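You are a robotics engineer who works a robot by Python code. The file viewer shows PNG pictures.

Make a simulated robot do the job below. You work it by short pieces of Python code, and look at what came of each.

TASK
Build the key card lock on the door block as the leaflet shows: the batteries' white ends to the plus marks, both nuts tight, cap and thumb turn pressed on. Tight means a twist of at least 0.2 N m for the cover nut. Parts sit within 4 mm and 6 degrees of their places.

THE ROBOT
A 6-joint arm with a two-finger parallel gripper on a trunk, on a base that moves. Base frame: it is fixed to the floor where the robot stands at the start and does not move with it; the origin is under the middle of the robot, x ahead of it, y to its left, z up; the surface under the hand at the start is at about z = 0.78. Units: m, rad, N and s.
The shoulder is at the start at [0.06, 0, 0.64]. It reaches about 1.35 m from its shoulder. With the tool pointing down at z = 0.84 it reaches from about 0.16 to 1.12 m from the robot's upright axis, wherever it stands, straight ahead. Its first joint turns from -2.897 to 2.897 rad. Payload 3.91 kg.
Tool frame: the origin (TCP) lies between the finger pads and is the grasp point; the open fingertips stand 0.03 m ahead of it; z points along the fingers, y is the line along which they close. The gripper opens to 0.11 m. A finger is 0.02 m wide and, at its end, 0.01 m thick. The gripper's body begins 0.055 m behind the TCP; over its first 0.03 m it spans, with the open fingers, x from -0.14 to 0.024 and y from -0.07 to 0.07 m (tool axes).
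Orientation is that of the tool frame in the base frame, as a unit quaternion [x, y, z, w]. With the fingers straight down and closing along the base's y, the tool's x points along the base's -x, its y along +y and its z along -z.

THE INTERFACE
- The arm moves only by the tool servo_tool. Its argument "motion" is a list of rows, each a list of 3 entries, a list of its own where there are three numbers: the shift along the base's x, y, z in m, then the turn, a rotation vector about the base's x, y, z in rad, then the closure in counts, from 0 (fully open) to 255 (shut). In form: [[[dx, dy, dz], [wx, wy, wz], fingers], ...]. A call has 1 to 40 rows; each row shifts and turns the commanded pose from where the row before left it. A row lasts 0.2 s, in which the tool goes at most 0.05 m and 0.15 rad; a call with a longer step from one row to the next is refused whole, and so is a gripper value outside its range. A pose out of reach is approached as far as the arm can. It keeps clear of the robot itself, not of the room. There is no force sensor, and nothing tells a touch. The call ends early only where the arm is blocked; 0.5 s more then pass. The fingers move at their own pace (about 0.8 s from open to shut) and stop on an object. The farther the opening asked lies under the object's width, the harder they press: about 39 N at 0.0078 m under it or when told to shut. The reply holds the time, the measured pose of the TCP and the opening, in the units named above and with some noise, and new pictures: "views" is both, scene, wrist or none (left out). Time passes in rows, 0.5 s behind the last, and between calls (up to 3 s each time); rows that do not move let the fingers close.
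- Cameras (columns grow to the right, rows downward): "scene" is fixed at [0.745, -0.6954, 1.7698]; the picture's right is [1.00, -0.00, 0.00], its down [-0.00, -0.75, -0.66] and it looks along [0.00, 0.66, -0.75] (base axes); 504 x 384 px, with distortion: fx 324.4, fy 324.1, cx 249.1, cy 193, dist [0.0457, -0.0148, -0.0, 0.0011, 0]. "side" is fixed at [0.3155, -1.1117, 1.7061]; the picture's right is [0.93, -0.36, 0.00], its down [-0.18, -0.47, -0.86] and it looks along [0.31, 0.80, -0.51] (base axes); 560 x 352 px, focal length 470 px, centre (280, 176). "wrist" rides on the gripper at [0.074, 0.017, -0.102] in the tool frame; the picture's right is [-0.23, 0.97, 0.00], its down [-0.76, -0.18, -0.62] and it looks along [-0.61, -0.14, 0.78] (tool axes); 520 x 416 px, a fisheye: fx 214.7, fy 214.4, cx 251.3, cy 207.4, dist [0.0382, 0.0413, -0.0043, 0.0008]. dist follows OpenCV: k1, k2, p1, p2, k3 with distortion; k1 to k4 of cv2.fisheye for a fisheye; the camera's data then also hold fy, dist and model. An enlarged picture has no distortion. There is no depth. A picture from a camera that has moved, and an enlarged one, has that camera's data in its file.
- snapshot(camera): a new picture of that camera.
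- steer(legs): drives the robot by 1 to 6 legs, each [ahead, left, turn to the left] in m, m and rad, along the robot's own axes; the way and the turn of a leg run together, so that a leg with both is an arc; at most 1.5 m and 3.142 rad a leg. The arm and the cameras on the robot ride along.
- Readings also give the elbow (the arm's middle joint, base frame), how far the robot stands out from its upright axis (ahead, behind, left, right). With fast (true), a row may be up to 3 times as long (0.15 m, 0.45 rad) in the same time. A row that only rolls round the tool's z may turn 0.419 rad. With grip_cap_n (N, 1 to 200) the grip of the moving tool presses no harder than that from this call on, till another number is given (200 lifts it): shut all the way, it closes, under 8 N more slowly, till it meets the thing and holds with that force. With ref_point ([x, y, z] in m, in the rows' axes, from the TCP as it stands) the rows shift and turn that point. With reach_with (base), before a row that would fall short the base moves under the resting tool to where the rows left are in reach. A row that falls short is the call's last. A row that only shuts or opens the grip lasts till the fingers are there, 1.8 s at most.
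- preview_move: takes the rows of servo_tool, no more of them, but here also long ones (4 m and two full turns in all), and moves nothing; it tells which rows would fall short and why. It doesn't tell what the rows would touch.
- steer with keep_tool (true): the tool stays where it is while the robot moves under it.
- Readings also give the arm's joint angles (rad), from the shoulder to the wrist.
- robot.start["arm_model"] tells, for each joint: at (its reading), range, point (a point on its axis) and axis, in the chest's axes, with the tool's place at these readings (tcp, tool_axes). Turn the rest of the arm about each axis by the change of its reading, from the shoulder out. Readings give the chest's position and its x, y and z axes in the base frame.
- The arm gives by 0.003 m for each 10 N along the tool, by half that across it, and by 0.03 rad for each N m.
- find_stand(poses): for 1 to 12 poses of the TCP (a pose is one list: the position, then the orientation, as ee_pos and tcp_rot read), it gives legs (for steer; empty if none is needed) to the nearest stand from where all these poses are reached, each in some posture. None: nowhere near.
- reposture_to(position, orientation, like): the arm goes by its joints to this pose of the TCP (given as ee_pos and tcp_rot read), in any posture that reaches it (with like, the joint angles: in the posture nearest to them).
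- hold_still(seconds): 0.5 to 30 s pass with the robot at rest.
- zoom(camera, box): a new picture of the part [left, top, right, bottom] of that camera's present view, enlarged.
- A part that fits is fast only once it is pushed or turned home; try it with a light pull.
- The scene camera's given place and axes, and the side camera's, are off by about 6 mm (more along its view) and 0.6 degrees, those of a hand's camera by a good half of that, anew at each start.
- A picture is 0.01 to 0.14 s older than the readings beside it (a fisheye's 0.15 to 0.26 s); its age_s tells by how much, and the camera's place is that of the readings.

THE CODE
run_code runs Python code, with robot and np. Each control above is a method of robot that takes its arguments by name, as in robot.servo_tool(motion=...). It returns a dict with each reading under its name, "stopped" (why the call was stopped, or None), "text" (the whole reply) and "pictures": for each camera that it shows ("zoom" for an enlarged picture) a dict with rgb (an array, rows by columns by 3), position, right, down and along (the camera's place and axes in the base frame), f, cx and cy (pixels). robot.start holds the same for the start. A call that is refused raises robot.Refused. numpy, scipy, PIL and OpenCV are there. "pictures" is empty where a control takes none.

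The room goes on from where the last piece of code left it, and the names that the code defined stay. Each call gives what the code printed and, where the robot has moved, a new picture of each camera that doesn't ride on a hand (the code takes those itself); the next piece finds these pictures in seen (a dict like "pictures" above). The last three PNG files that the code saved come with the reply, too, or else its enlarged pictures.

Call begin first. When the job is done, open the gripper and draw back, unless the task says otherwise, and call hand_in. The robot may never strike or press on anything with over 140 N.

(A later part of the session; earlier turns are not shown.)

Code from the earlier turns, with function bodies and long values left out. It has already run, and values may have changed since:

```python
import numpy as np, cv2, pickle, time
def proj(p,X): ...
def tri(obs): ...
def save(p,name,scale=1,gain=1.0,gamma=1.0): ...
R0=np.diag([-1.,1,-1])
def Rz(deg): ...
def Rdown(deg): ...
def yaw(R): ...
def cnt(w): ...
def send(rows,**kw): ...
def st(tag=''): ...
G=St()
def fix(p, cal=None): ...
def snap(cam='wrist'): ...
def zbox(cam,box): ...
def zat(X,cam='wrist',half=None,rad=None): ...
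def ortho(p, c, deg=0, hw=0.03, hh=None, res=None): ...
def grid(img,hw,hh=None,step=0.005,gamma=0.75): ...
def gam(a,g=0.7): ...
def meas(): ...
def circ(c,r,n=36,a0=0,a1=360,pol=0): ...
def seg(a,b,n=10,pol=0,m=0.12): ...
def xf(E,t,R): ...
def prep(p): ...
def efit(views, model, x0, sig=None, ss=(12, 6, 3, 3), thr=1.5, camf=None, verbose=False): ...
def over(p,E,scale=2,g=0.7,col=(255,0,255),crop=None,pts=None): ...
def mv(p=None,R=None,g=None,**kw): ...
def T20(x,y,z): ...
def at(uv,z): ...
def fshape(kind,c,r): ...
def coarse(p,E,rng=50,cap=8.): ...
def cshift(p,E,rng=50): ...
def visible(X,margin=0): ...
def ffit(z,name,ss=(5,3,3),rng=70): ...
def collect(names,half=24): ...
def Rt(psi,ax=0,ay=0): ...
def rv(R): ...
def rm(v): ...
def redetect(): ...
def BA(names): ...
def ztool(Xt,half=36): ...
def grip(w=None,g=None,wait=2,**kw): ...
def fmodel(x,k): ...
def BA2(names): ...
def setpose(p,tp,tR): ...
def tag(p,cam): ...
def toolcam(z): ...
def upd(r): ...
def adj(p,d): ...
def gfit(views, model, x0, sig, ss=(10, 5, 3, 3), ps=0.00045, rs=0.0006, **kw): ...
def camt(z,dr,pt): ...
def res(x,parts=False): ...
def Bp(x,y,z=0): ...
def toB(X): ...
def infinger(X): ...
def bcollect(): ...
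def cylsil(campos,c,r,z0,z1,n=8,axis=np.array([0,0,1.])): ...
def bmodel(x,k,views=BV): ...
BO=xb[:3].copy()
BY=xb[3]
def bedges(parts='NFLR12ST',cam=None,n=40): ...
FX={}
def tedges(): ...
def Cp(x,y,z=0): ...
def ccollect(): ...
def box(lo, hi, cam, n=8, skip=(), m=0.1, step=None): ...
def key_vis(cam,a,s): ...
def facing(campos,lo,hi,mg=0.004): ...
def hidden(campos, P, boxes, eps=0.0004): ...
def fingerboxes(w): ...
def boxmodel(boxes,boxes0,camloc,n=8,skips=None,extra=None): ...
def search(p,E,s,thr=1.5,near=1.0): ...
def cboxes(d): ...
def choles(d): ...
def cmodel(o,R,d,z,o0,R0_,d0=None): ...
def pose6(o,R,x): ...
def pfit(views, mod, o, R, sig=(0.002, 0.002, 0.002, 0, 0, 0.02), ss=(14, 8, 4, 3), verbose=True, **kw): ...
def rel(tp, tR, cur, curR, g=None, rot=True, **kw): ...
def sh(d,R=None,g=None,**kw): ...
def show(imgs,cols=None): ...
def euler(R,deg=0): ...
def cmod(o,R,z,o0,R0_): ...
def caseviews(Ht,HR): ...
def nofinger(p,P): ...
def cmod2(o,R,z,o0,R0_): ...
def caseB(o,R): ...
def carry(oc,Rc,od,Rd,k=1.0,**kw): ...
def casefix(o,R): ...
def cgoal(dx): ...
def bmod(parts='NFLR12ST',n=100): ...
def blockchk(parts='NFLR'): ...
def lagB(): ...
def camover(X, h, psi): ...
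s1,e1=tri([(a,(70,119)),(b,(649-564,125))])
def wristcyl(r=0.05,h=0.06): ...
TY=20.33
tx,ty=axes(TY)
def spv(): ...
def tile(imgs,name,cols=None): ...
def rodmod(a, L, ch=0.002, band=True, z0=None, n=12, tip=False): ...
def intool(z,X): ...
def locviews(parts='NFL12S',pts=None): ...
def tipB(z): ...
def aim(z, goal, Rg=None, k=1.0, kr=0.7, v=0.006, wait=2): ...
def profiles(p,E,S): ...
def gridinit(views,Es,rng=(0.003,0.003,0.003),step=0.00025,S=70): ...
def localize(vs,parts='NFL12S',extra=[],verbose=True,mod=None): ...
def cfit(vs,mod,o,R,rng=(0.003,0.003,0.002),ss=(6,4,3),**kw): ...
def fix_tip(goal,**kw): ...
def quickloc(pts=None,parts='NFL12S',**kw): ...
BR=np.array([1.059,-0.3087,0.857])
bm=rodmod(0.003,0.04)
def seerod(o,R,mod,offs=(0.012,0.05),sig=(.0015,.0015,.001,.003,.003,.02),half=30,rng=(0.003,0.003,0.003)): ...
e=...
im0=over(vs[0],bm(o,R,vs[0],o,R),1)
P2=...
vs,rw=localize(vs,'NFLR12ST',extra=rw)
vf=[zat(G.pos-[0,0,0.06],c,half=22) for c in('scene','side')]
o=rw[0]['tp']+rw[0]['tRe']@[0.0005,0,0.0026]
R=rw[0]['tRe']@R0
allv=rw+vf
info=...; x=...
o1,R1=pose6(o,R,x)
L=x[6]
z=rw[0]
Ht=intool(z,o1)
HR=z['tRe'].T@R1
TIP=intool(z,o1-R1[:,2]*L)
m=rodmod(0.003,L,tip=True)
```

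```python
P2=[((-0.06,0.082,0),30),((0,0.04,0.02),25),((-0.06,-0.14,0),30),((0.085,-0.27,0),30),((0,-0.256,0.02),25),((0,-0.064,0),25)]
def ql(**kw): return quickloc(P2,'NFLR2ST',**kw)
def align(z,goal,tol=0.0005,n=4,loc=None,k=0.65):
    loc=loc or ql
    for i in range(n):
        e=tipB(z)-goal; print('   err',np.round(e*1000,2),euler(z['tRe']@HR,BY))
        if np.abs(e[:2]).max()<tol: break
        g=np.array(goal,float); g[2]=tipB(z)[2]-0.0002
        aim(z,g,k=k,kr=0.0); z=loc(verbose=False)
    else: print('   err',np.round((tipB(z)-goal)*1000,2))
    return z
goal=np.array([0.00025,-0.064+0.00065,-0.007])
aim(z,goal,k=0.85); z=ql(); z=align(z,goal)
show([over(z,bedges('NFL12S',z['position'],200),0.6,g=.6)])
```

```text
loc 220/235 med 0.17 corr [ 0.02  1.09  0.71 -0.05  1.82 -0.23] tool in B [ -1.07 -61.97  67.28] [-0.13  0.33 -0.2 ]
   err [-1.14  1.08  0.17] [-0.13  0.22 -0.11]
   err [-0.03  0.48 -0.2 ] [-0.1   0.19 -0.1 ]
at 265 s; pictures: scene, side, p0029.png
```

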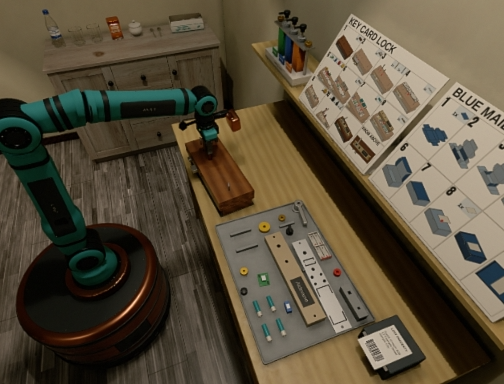

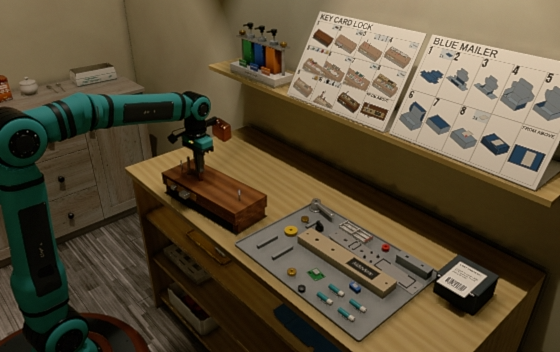

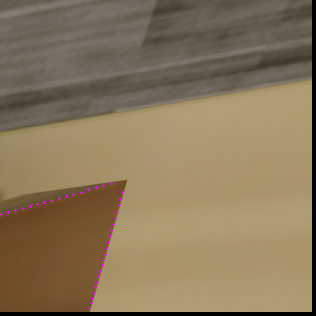

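```python
def descend(steps,goal,loc=None,maxlag=4.6,k=0.5,v=0.002,z=None,dz0=None):
    loc=loc or ql
    for d in steps:
        e=np.zeros(3) if z is None else (goal-tipB(z))*[k,k,0]
        sh(Rz(BY)@e+[0,0,-d],v=v,wait=1); z=loc(verbose=False); lag=(toB(z['tp'])-toB(G.cp))[2]*1000
        print('   tip',np.round(tipB(z)*1000,2),'exy',np.round((tipB(z)-goal)[:2]*1000,2),'lag',round(lag,1),euler(z['tRe']@HR,BY))
        if lag>maxlag: break
    return z
z=descend([0.010,0.010,0.003,0.002,0.002],goal,z=z)
zz=toolcam(zat(G.pos-[0,0,0.02],half=30))
show([over(zz,m(Ht,HR,zz,Ht,HR),1.)]+[gam(zat(Bp(0,-0.064,0.02),'side',half=25)['rgb'])])
```

```text
tip [  0.68 -63.76 -16.78] exy [ 0.43 -0.41] lag 2.1 [-0.13  0.24 -0.11]
   tip [  1.06 -63.11 -25.47] exy [0.81 0.24] lag 3.4 [-0.11  0.21 -0.09]
   tip [  0.69 -63.32 -29.43] exy [0.44 0.03] lag 2.5 [-0.12  0.24 -0.11]
   tip [  0.46 -63.37 -29.88] exy [ 0.21 -0.02] lag 4.0 [-0.13 -0.06 -0.12]
   tip [  0.15 -63.22 -29.97] exy [-0.1   0.13] lag 5.9 [-0.08  0.09 -0.12]
at 272 s; pictures: scene, side, p0030.png
```

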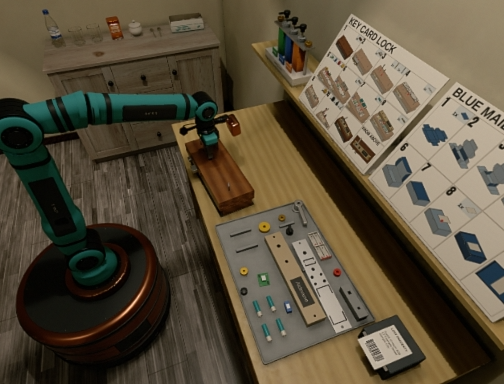

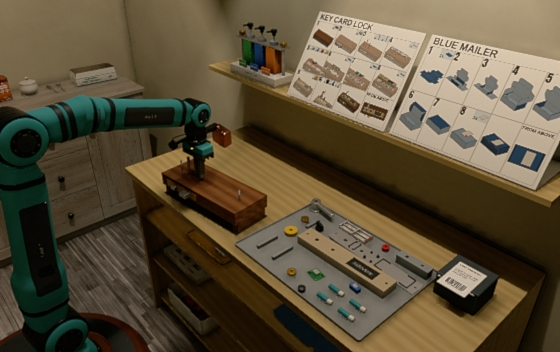

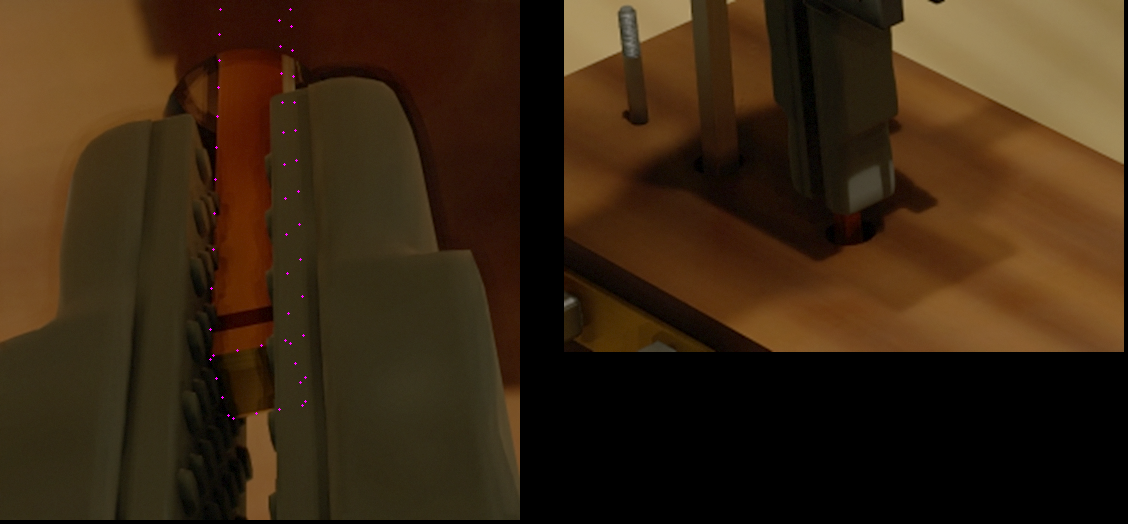

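```python
sh([0,0,0.003],wait=0); grip(0.02); sh([0,0,0.04],v=0.012,wait=0); sh([0,0,0.04],wait=0); grip(0.06,wait=0)
P3=[((-0.06,0.082,0),30),((0.085,0.082,0),30),((0,0.04,0.02),25),((-0.06,-0.14,0),30),((0.085,-0.2,0),30),((0,-0.256,0.02),25),((0,-0.064,0),25),((0,0,0),25)]
smB=rodmod(0.004,0.068,n=16); bmB=rodmod(0.003,0.039,n=14)
def spindles(poses,so=None,bo=None,sL=0.068,bL=0.039,parts='NFLR12ST'):
    VS=[];VB=[]
    for q,psi in poses:
        mv(Bp(*q),psi,w=0.14,wait=2)
        ex=[zat(Bp(0,0,0.05),half=34),zat(Bp(0,-0.064,0.025),half=26)]
        vs,ex=localize(locviews(pts=P3),parts,extra=ex); VS.append(ex[0]); VB.append(ex[1])
    VS+=[zat(Bp(0,0,0.04),c,half=20) for c in('scene','side')]; VB+=[zat(Bp(0,-0.064,0.025),c,half=20) for c in('scene','side')]
    out=[];ims=[]
    for V,mod,o in((VS,rodmod(0.004,sL,n=16),Bp(0,0,0.072)),(VB,rodmod(0.003,bL,n=14),Bp(0,-0.064,0.0415))):
        o,R,info=cfit(V,mod,o,Rz(BY),rng=(0.004,0.004,0.001),sig=(.002,.002,.001,.05,.05,.1),ss=(10,6,4,3))
        print('top',np.round(toB(o)*1000,2),'rot',euler(R,BY),'at block top',np.round(toB(o-R[:,2]*(o[2]-BO[2]))*1000,2)); out+=[o,R]
        ims+=[over(z,mod(o,R,z,o,R),0.8) for z in V]
    show(ims,len(VS)); return out
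so,sR,bo,bR=spindles([((0.0,-0.04,0.135),BY),((0.01,-0.03,0.135),BY+80)])
```

```text
loc 332/336 med 0.27 corr [ 0.55 -1.93 -0.57 -0.93 -1.83 -0.63] tool in B [ -2.96 -36.82 132.64] [-0.09 -0.17 -0.19]
  loc 201/206 med 0.09 corr [-0.41  0.17 -0.23  0.37 -0.85 -2.47] tool in B [  7.73 -28.42 134.07] [-0.04 -0.01 79.91]
  fit 219/245/256 med 0.29  shift mm [ 0.46 -0.04  0.2 ] rot deg [2.39 1.24 0.12] sd [0.03 0.05 0.08]
top [ 0.38 -4.16 71.7 ] rot [2.69 0.03 0.12] at block top [ 0.34 -0.79  0.08]
  fit 191/216/232 med 0.29  shift mm [ 1.29  0.69 -0.7 ] rot deg [-1.65  3.31  0.06] sd [0.03 0.03 0.08]
top [  4.59 -63.3   41.8 ] rot [0.01 3.7  0.06] at block top [  1.89 -63.29   0.09]
at 280 s; pictures: scene, side, p0031.png
```

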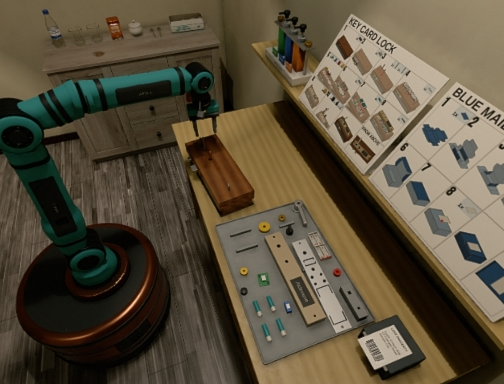

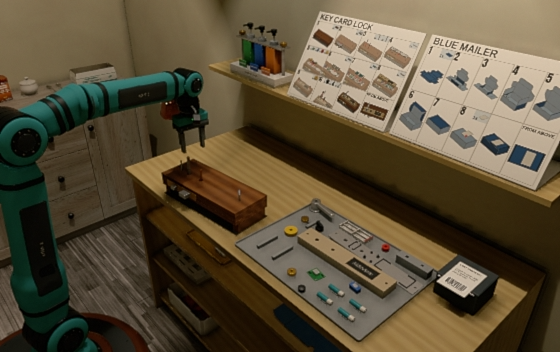

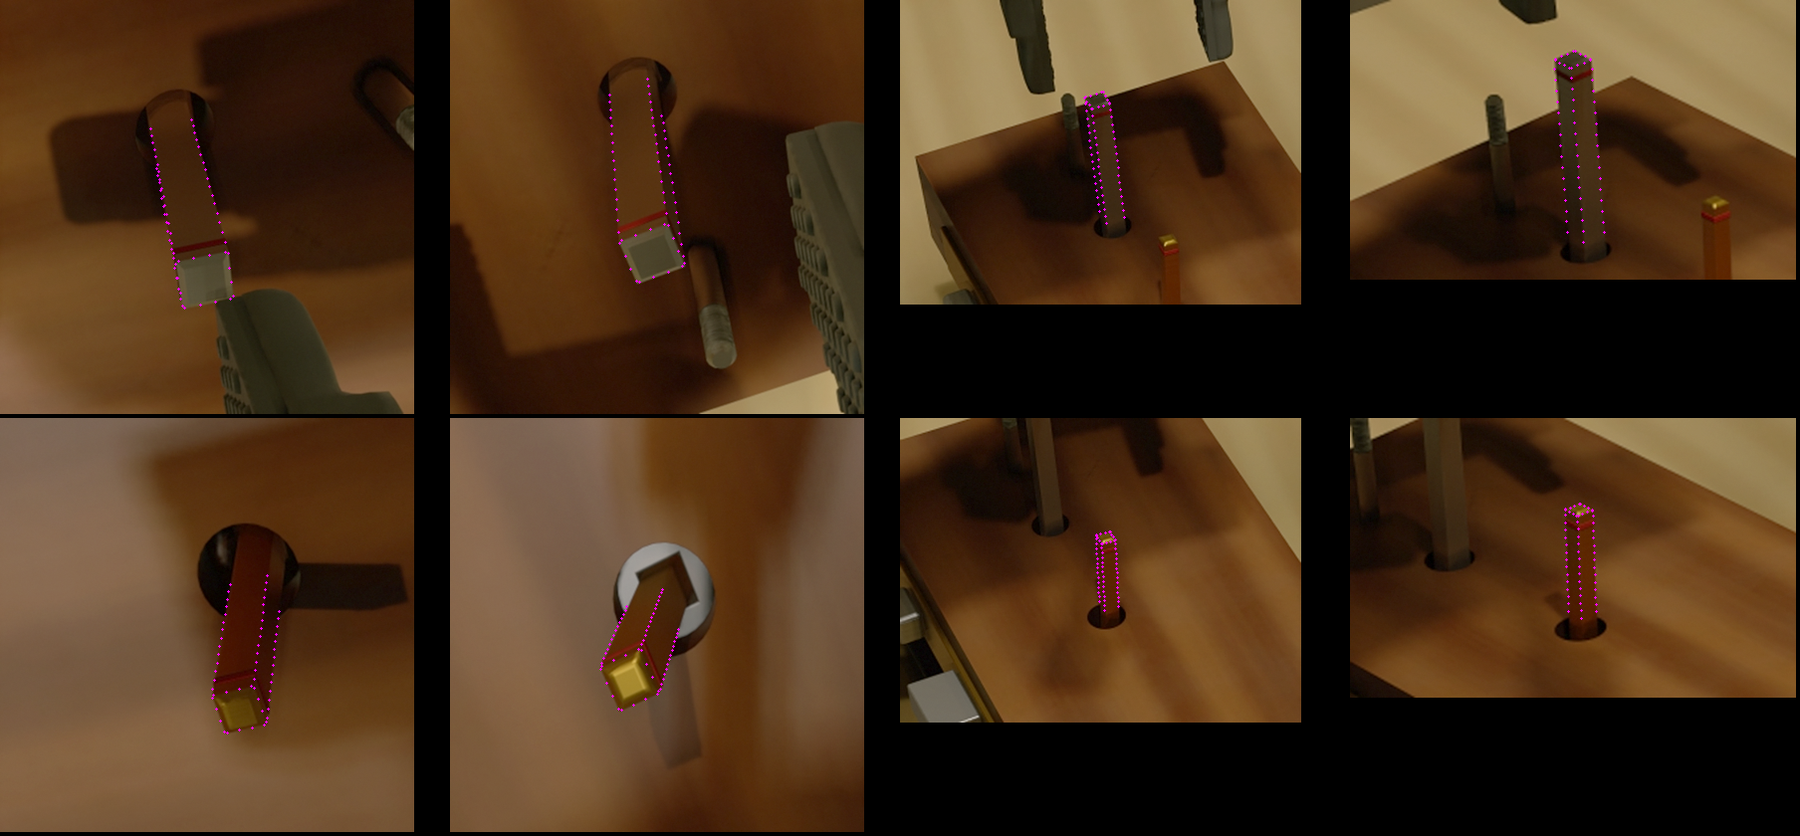

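```python
TO=np.array([0.72,-0.04,0.]); 
def Tp(x,y,z): return TO+x*tx+y*ty+[0,0,z]
def toT(X): d=np.array(X)-TO; return np.array([d@tx,d@ty,X[2]])
mv(Bp(0.03,-0.2,0.15),TY+90,wait=0); G.off=np.array([0,0.0005,0.002])
mv(Tp(0.17,-0.16,0.96),TY+90,wait=2); grip(0.11)
w0=snap(); save(w0,'a.png',2,gamma=.8)
z=zbox('wrist',[150,20,370,240]); img,X=ortho(z,Tp(0.16,-0.2,0.8),TY,0.13,0.16,0.0003); show([grid(img,0.13,0.16,step=0.01)])
```

```text
at 287 s; pictures: scene, side, a.png, p0032.png
```

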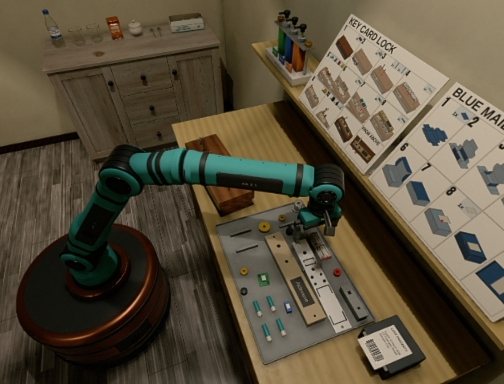

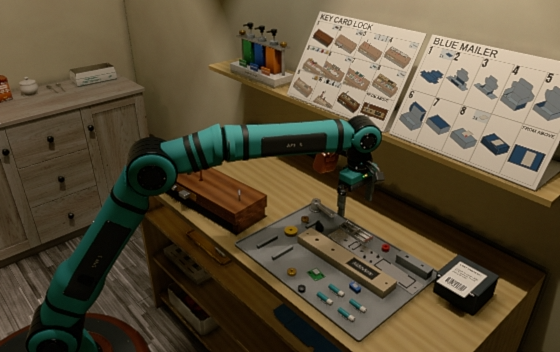

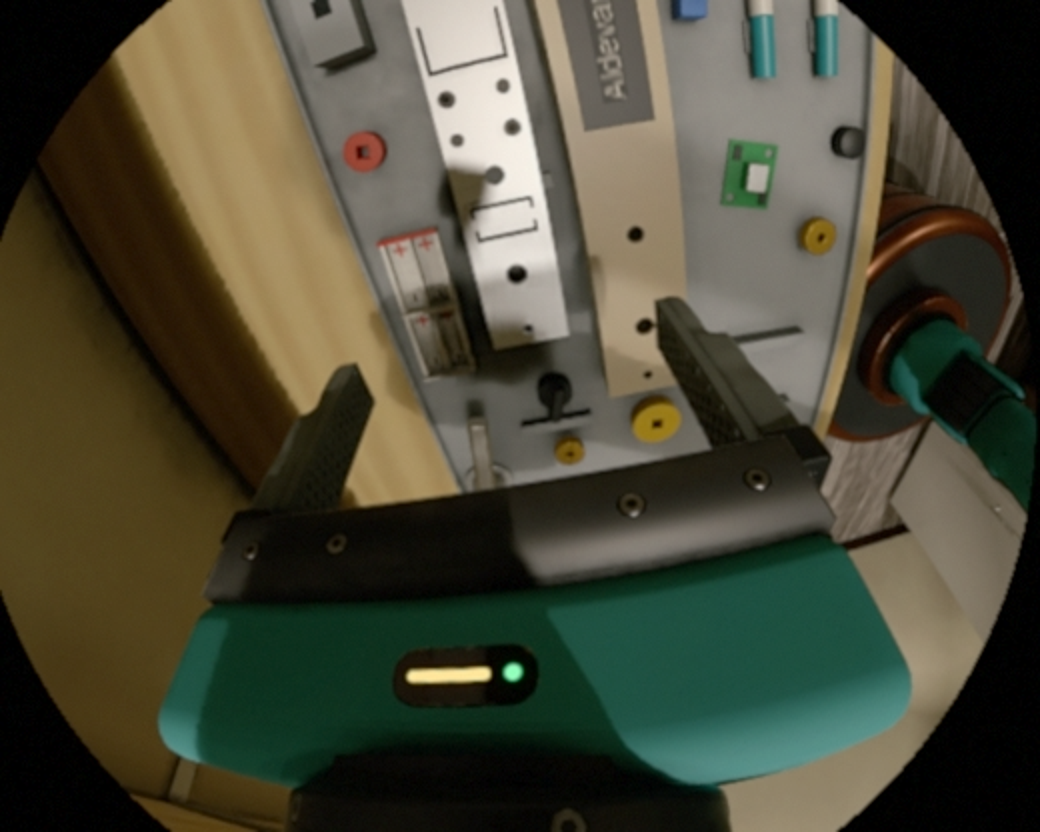

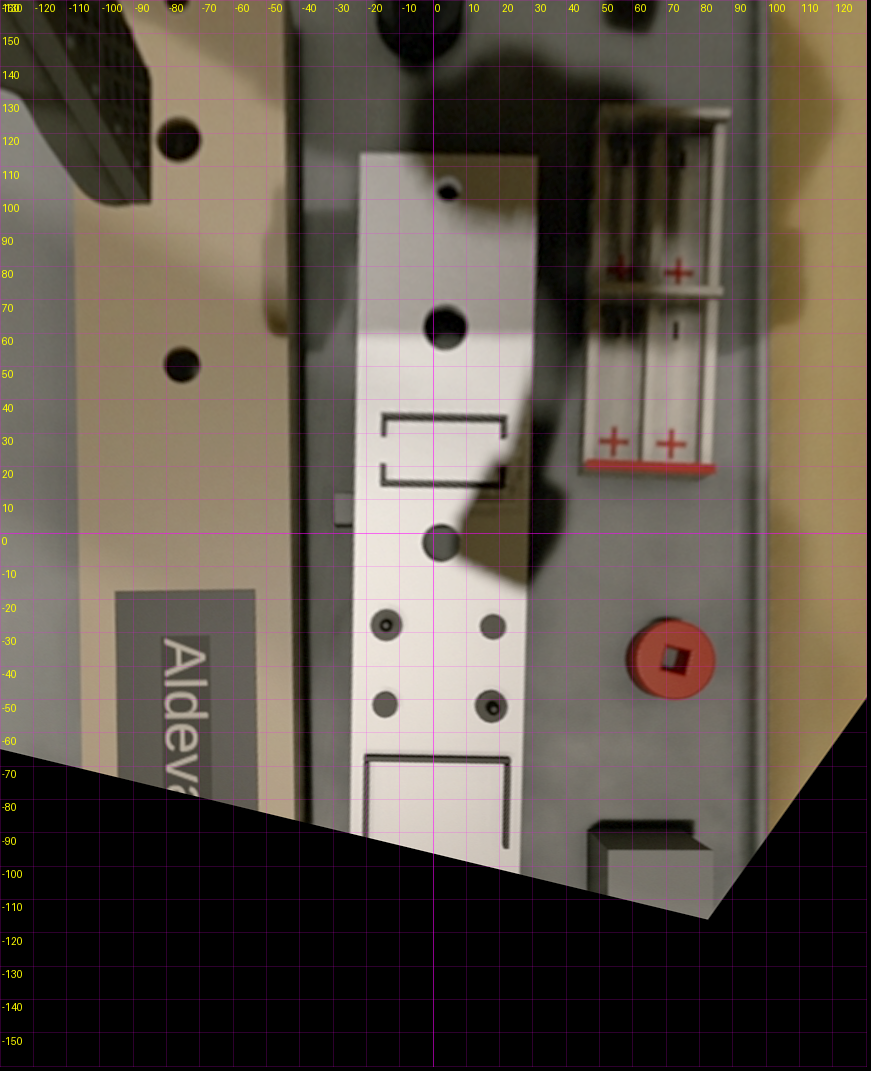

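```python
po=Tp(0.1635,-0.1385,0.80); PY=TY-0.9
def Pp(x,y,z=0): return po+Rz(PY)@np.array([x,y,z],float)
PV=[]
def pcollect(ys):
    for y in ys:
        X=Pp(0,y)
        if visible(X) and not infinger(X): z=zat(X,rad=0.036); z['y']=y; PV.append(z)
pcollect([0.03,-0.035,-0.1])
mv(Tp(0.16,-0.27,0.95),TY+90,wait=2); pcollect([0.03,-0.035,-0.1,-0.16,-0.245])
mv(Tp(0.15,-0.31,0.95),TY+20,wait=2); pcollect([0.03,-0.035,-0.1,-0.16,-0.245])
ob=[]
for z in PV:
    if z['y']==0.03:
        E=circ(po,0.0066,pol=1); ob.append((z,proj(z,po)[0]+coarse(z,E,45)))
print(tri(ob))
show([over(z,None,0.7,pts=np.array([Pp(0,y) for y in(0.04,0,-0.064,-0.256)])) for z in PV],5)
```

```text
(array([ 0.9206, -0.1133,  0.802 ]), [0.96, 0.39, 1.32])
at 292 s; pictures: scene, side, p0033.png
```

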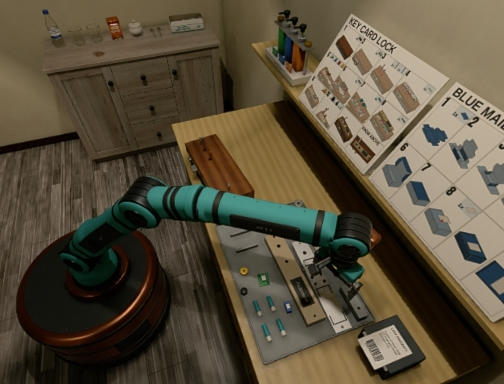

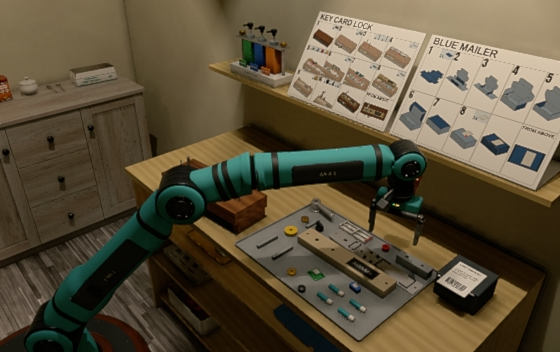

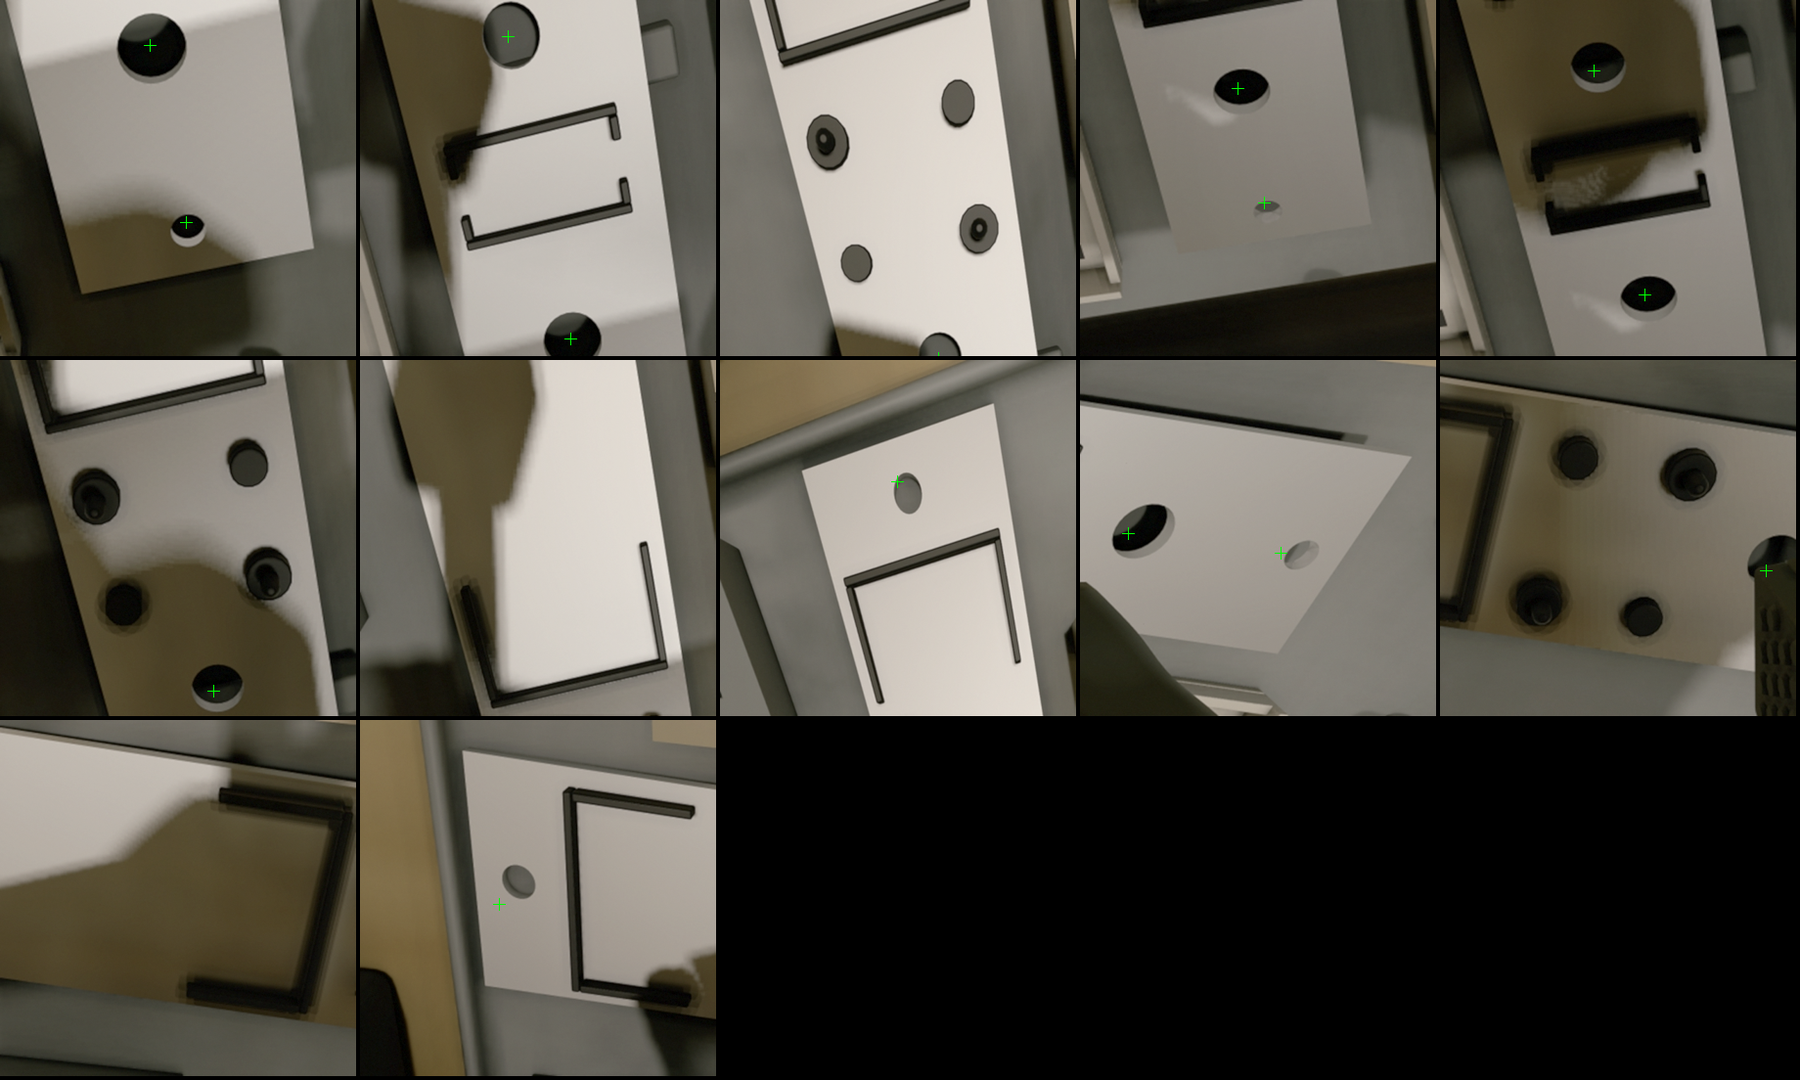

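```python
XSH=toT(s1)[0]; print('shelf x',XSH)
HP=np.array([[x,y,z] for x in(-0.14,-0.07) for y in(-0.045,0.045) for z in(-0.15,-0.055)]+[[x,y,z] for x in(-0.04,0.026) for y in(-0.072,0.072) for z in(-0.11,-0.055)]+[[0.1,y,z] for y in(0,0.04) for z in(-0.125,-0.085)]+[[-0.115,0,-0.165]]+[[0.056*np.cos(a),0.056*np.sin(a),z] for a in np.linspace(0,6.28,12) for z in(-0.205,)])
def guard(p,R):
    W=p+HP@R.T; xt=(W-TO)@tx
    top=W[:,2].copy(); top[-12:]+=0.045
    if ((xt>XSH-0.012)&(top>1.075)).any(): raise RuntimeError('shelf guard at %s'%p)
_send=send if 'guard' not in send.__code__.co_names else _send
def send(rows,**kw):
    p=G.cp.copy(); R=G.cR.copy(); first=True
    try: guard(p,R)
    except RuntimeError: first=False
    for a,b,c in rows:
        p=p+np.array(a,float); R=rm(b)@R
        if first: guard(p,R)
    return _send(rows,**kw)
pd0=np.array([6.6,5.5,3.75,3.75,26,51,-268])/1000
def pedges(d,n=60):
    return np.vstack([circ([0,0,0],d[0],28,pol=1),circ([0,-0.064,0],d[1],24,pol=1),circ([0,0.04,0],d[2],20,pol=1),circ([0,-0.256,0],d[3],20,pol=1),
      seg([-d[4],d[5],0],[-d[4],d[6],0],n,m=.01),seg([d[4],d[5],0],[d[4],d[6],0],n,m=.01),seg([-d[4],d[5],0],[d[4],d[5],0],14),seg([-d[4],d[6],0],[d[4],d[6],0],14)])
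po=np.array([0.9206,-0.1133,0.802]); PY=TY-1.3
PVa=[]
for g in sorted({z['gid'] for z in PV}):
    vs=[z for z in PV if z['gid']==g]; t=-gridinit(vs,[xf(pedges(pd0),po,PY)]*len(vs)); print(t*1000); PVa+=[adj(z,t) for z in vs]
x,info=gfit(PVa,lambda x,k:xf(pedges(x[4:]),x[:3],x[3]),np.r_[po,PY,pd0],[.001]*3+[.3]+[.0005]*4+[.001]*3,ss=(12,8,4,3),verbose=True); print(x[:4],x[4:]*1000,info['d']*1000)
po=x[:3];PY=x[3];pd0=x[4:]; PVa=info['views']
show([over(z,xf(pedges(pd0),po,PY),0.7) for z in PVa],5)
```

```text
shelf x 0.3054059787662496
[-0.75  0.25 -1.  ]
[-0.5   0.25  3.  ]
[ 3.  -2.5  0.5]
fit inl 327/477/2880 med 0.45 px
[ 0.9207 -0.1128  0.8003 18.8541] [   6.4736    5.8476    2.445     3.5696   26.1482   52.2836 -269.2689] [[ 0.0862  0.262   0.7666  0.096   0.0503 -1.1271]
 [-0.0708 -0.3354 -0.3398 -0.2013 -0.0465 -0.7013]
 [-0.0719 -0.2677  0.6634 -0.7018 -0.2403  1.8925]]
at 292 s; pictures: p0034.png
```

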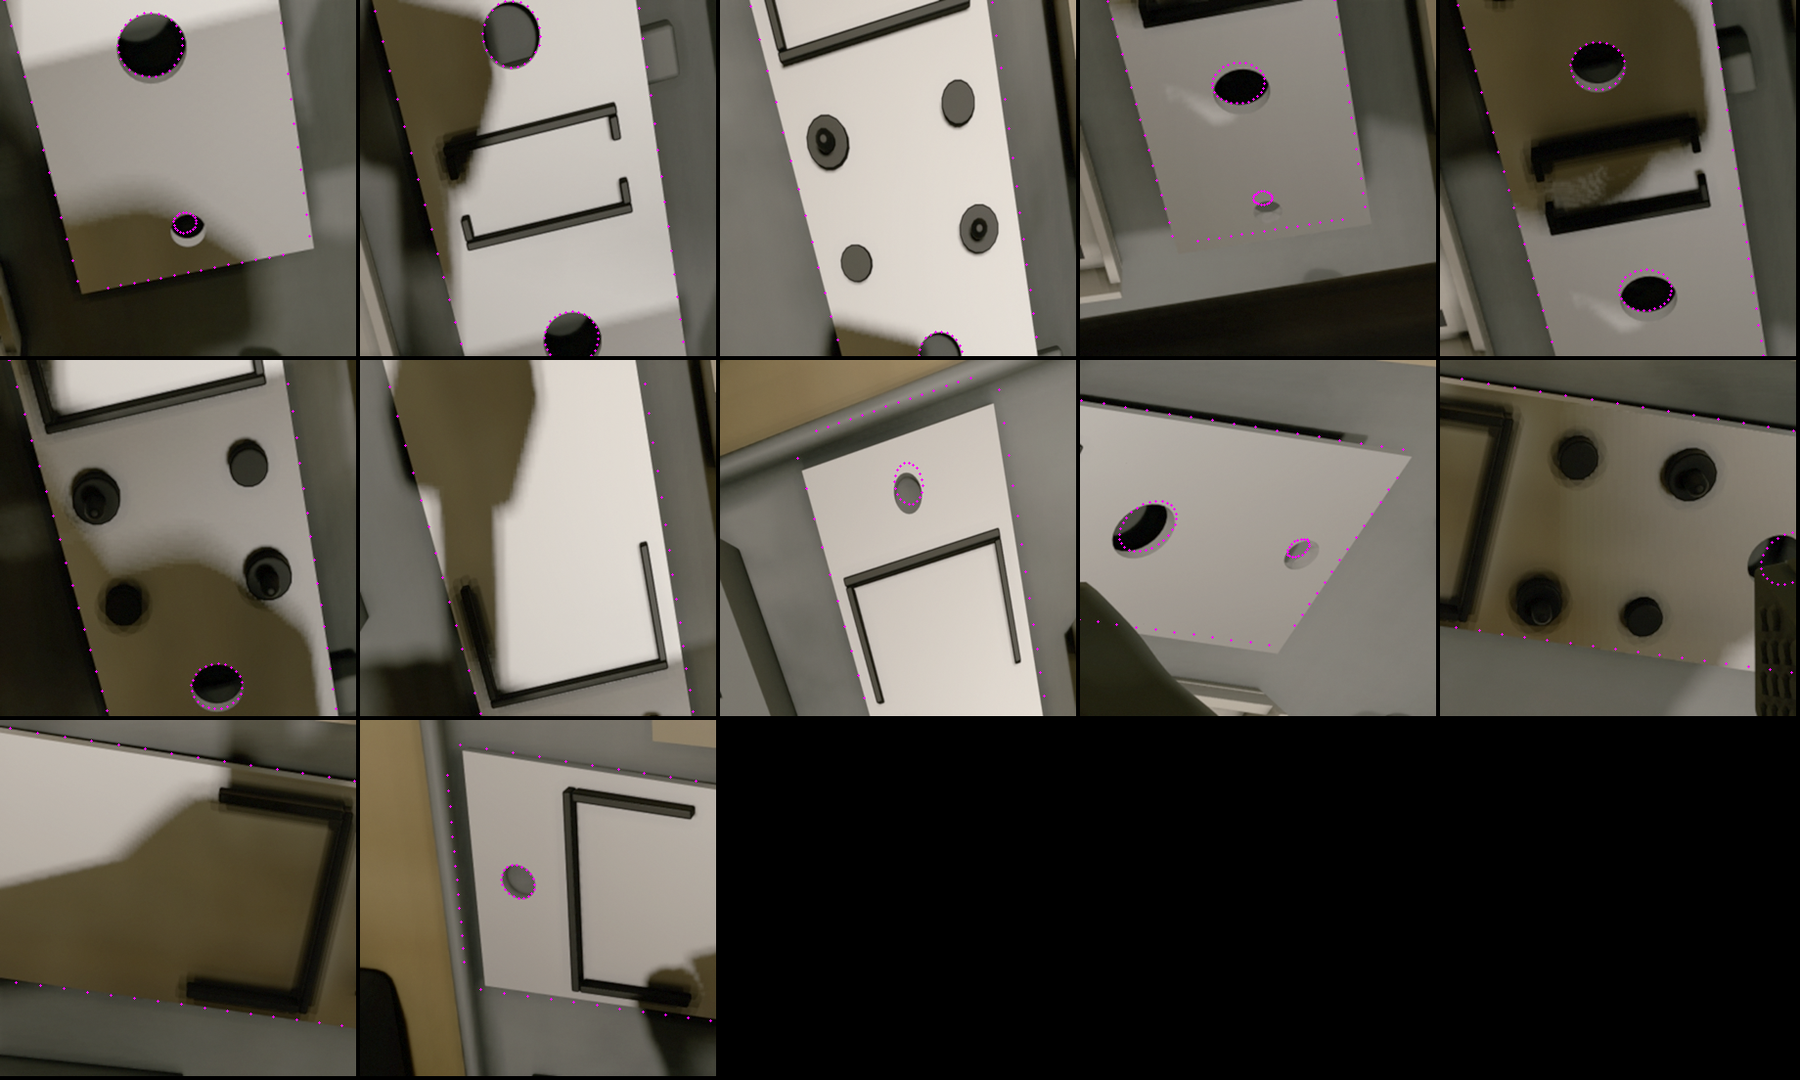

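```python
s=0.7*1800/(5*368)
def U(u,v): return (u/s,v/s)
A=tri([(PV[0],U(82,293)),(PV[3],U(101,253)),(PV[8],U(198,293))]); B_=tri([(PV[0],U(313,248)),(PV[3],U(291,224)),(PV[8],U(331,97))])
C_=tri([(PV[7],U(83,110)),(PV[11],U(125,266))]); D_=tri([(PV[7],U(273,44)),(PV[11],U(103,31))])
for q in(A,B_,C_,D_): print(q,toT(q[0]))
d=(A[0]+B_[0]-C_[0]-D_[0])/2; PY=np.degrees(np.arctan2(d[1],d[0]))-90; print(PY,np.linalg.norm(d),np.linalg.norm(A[0]-B_[0]),np.linalg.norm(C_[0]-D_[0]))
cen=(A[0]+B_[0]+C_[0]+D_[0])/4; po=cen+Rz(PY)@[0,0.108,0]
pd0=np.array([6.6,5.5,3.65,3.65,25.5,np.linalg.norm(d)*500-108,-np.linalg.norm(d)*500-108])/1000
def pedges(d,n=60,cam=None):
    return np.vstack([circ([0,0,0],d[0],28,pol=1),circ([0,-0.064,0],d[1],24,pol=1),circ([0,0.04,0],d[2],20,pol=1),circ([0,-0.256,0],d[3],20,pol=1),
      seg([-d[4],d[5],0],[-d[4],d[6],0],n,m=.01),seg([d[4],d[5],0],[d[4],d[6],0],n,m=.01),seg([-d[4],d[5],0],[d[4],d[5],0],14),seg([-d[4],d[6],0],[d[4],d[6],0],14)])
PVa=[]
for g in sorted({z['gid'] for z in PV}):
    vs=[z for z in PV if z['gid']==g]; t=-gridinit(vs,[xf(pedges(pd0,150)[92:],po,PY)]*len(vs),rng=(0.002,)*3); print(t*1000); PVa+=[adj(z,t) for z in vs]
x,info=gfit(PVa,lambda x,k:xf(pedges(x[4:],120),x[:3],x[3]),np.r_[po,PY,pd0],[.001]*3+[.3]+[.0001]*4+[.001]*3,ss=(8,4,3),verbose=True); print(x[:4],x[4:]*1000,info['d']*1000)
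po=x[:3];PY=x[3];pd0=x[4:]; PVa=info['views']
show([over(z,xf(pedges(pd0),po,PY),0.7) for z in PVa],5)
```

```text
(array([ 0.928 , -0.0566,  0.8034]), [1.17, 0.68, 1.49]) [ 0.1893 -0.0878  0.8034]
(array([ 0.879 , -0.0732,  0.8027]), [0.96, 0.45, 1.4]) [ 0.1376 -0.0864  0.8027]
(array([ 1.0336, -0.3553,  0.7864]), [0.57, 0.57]) [ 0.1845 -0.4046  0.7864]
(array([ 0.9845, -0.373 ,  0.7846]), [0.45, 0.45]) [ 0.1323 -0.4041  0.7846]
19.424487785652744 0.3177652663648924 0.0516842992670188 0.05216846547081846
[ 1. -2. -2.]
[ 1.   -1.75 -2.  ]
[ 2.    1.75 -0.  ]
fit inl 410/620/4320 med 0.50 px
[ 0.921  -0.1133  0.7946 19.3986] [   6.5408    5.539     3.6565    3.6548   25.9757   51.7947 -265.7925] [[-0.2499  0.0562 -0.8975 -0.0318 -0.0253 -0.9214]
 [-0.0709  0.2031  0.345  -0.2943 -0.0673 -0.097 ]
 [-0.1029  0.1567  0.35   -0.2236 -0.1695  1.0322]]
at 292 s; pictures: p0035.png
```

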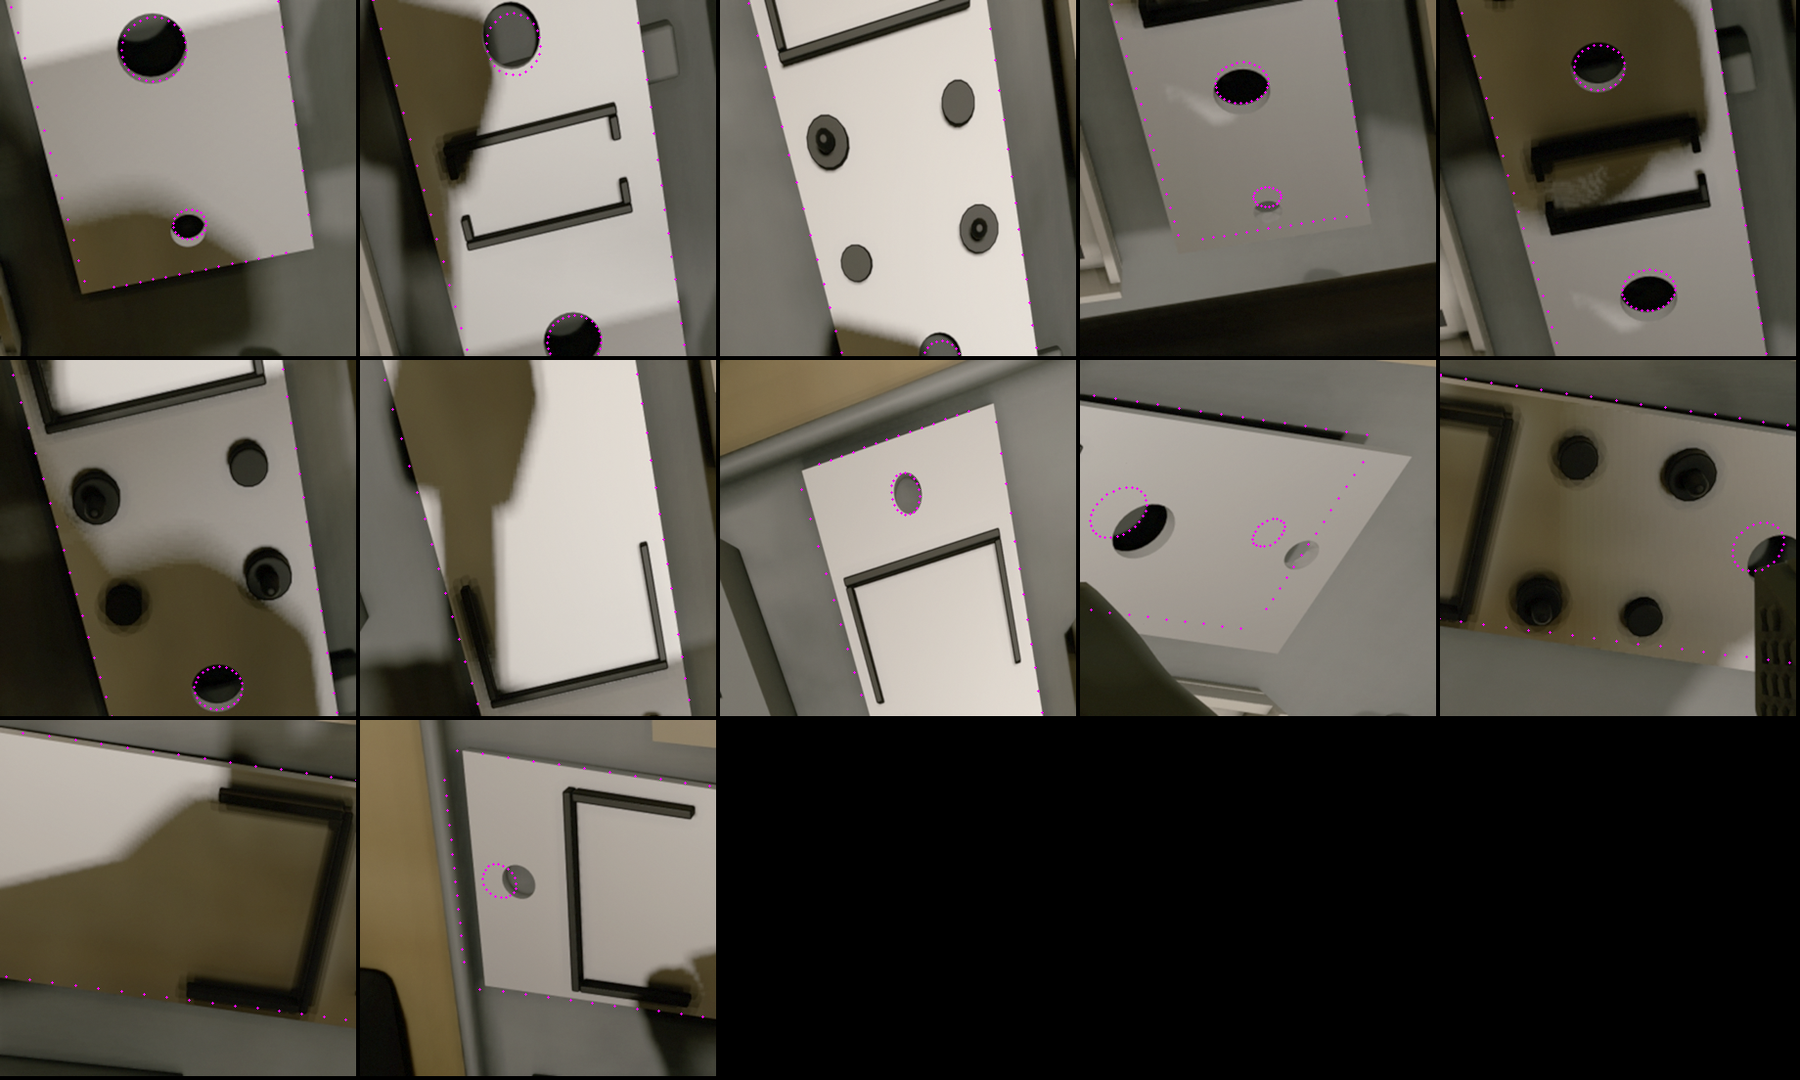

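```python
PLC=(A[0],B_[0],C_[0],D_[0])
mv(Tp(0.05,-0.2,1.0),TY,wait=0); G.off=np.array([-0.0005,0.0005,0.002])
mv(Bp(0.02,-0.15,0.14),BY,g=cnt(0.03),wait=0); mv(Bp(0,0,0.12),BY,wait=0); mv(Bp(0,0.0,0.092),BY,v=0.01,wait=2)
TIP=np.array([0,0,0.025]); HR=R0.copy()
P1=[((0,-0.064,0),25),((-0.06,0.082,0),30),((0.085,0.082,0),30),((0,0.04,0.02),25),((-0.06,-0.14,0),30),((0.085,-0.2,0),30)]
def ql1(**kw): return quickloc(P1,'NFL2S',**kw)
goal=np.array([0.0003,0.0008,0.066]); z=ql1(); z=align(z,goal,loc=ql1,tol=0.0006)
grip(0.018,wait=1); grip(0.014,wait=1); grip(0.0098,wait=4); print(G.w)
i1=zat(Bp(0,0,0.06),half=30)
grip(0.014,wait=1); grip(0.03,wait=2)
i2=zat(Bp(0,0,0.06),half=30)
show([gam(i1['rgb']),gam(i2['rgb']),over(zat(Bp(0,0,0.04),'side',half=20),smB(Bp(0.0003,0.0008,0.072),Rz(BY),fix(FX['side'][0]),Bp(0,0,0.072),Rz(BY)),1.2)])
```

```text
loc 230/238 med 0.11 corr [-0.25  0.27  0.7  -0.77 -0.18 -0.82] tool in B [-1.99  2.13 91.9 ] [ 0.17  0.01 -0.04]
   err [-2.29  1.4   0.9 ] [ 0.17  0.01 -0.04]
   err [-0.71  1.68  0.05] [ 0.17 -0.01 -0.03]
   err [-0.69  0.04 -0.41] [ 0.18 -0.05 -0.01]
   err [ 0.07 -0.29 -1.09] [ 0.15  0.02 -0.02]
0.0092
at 307 s; pictures: scene, side, p0036.png
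```

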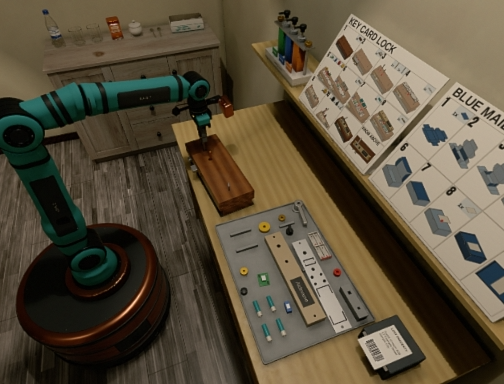

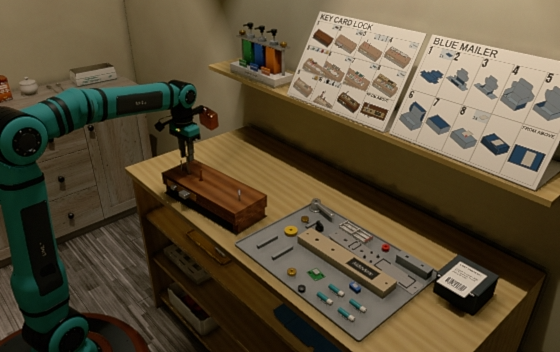

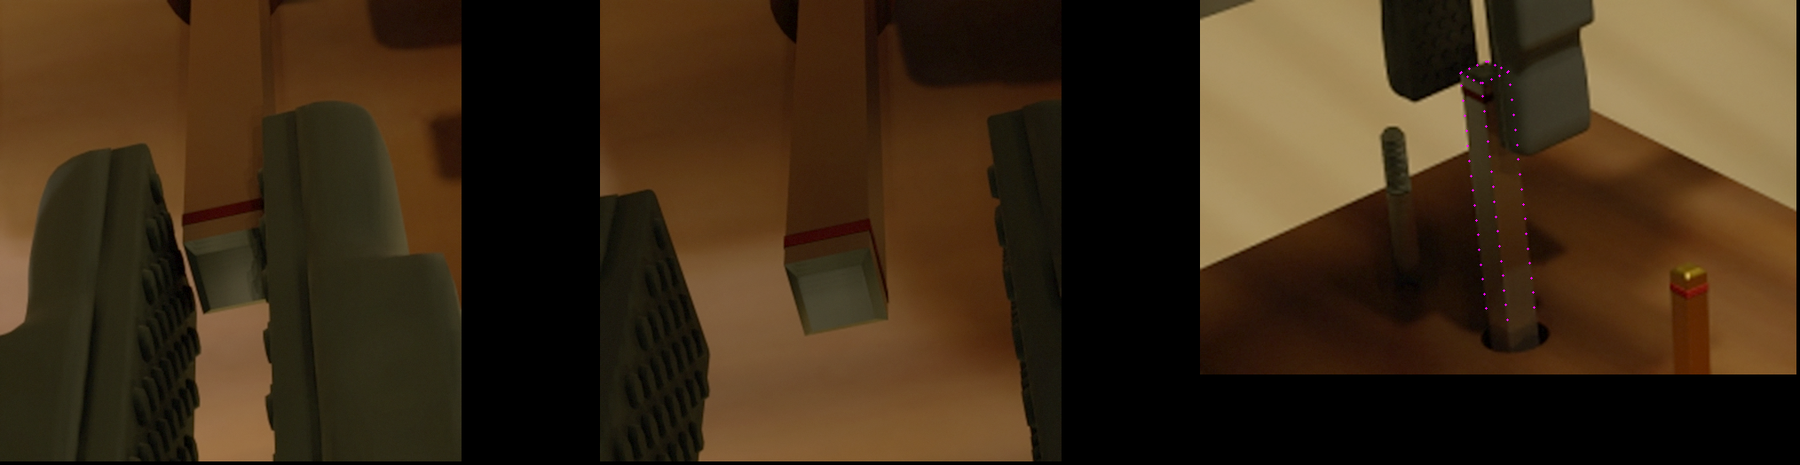

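```python
sh([0,0,0.03],v=0.01,wait=0); mv(Bp(0,-0.064,0.125),BY,wait=0); mv(Bp(0,-0.064,0.12),BY-90,w=0.14,wait=0); mv(Bp(0.002,-0.064,0.066),BY-90,v=0.012,wait=2)
HR=(Rdown(BY-90)).T@Rz(BY)
P4=[((0,-0.064,0),25),((-0.06,-0.03,0),30),((0.085,-0.03,0),30),((0,0,0),28),((-0.06,-0.14,0),30),((0.085,-0.14,0),30)]
def ql4(**kw): return quickloc(P4,'NF12',**kw)
goal=np.array([0.0,-0.0633,0.036]); z=ql4(); z=align(z,goal,loc=ql4,tol=0.0006)
grip(0.018,wait=1); grip(0.012,wait=1); grip(0.0079,wait=4); print(G.w)
i1=zat(Bp(0,-0.064,0.03),half=30)
grip(0.012,wait=1); grip(0.03,wait=2)
i2=zat(Bp(0,-0.064,0.03),half=30)
show([gam(i1['rgb']),gam(i2['rgb'])])
sh([0,0,0.03],v=0.01,wait=0); sh([0,0,0.04],wait=0); grip(0.06,wait=0)
so,sR,bo,bR=spindles([((0.0,-0.04,0.135),BY-60),((0.0,-0.03,0.135),BY+20)])
```

```text
loc 99/102 med 0.10 corr [ 0.44  0.42  1.83  0.31  0.06 -0.91] tool in B [ -0.51 -61.01  65.41] [ -0.05   0.25 -89.87]
   err [-0.59  2.35  4.41] [0.13 0.19 0.13]
   err [0.31 1.16 3.14] [0.15 0.24 0.14]
   err [0.32 0.83 2.91] [0.14 0.23 0.14]
   err [-0.34 -0.07  2.53] [0.09 0.16 0.14]
0.0084
  loc 68/88 med 0.45 corr [ 0.58 -1.19  2.51  0.14  0.24 -0.44] tool in B [ -2.61 -39.41 135.55] [ -0.11   0.09 -59.91]
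  loc 320/331 med 0.19 corr [ 0.31 -0.06  0.57 -0.92  0.27 -5.93] tool in B [ -2.25 -27.59 133.66] [-0.11  0.16 19.63]
  fit 175/191/256 med 0.24  shift mm [ 0.37  0.68 -0.93] rot deg [ 0.02 -0.05 -0.22] sd [0.04 0.06 0.1 ]
top [ 0.3   0.89 71.82] rot [-0.   -0.05 -0.22] at block top [0.37 0.88 0.  ]
  fit 187/211/232 med 0.37  shift mm [-0.32 -0.1   0.35] rot deg [ 0.75 -1.57  0.51] sd [0.04 0.03 0.09]
top [ -2.23 -63.27  41.85] rot [-0.04 -1.74  0.51] at block top [ -0.96 -63.3    0.02]
at 329 s; pictures: scene, side, p0037.png, p0038.png
```

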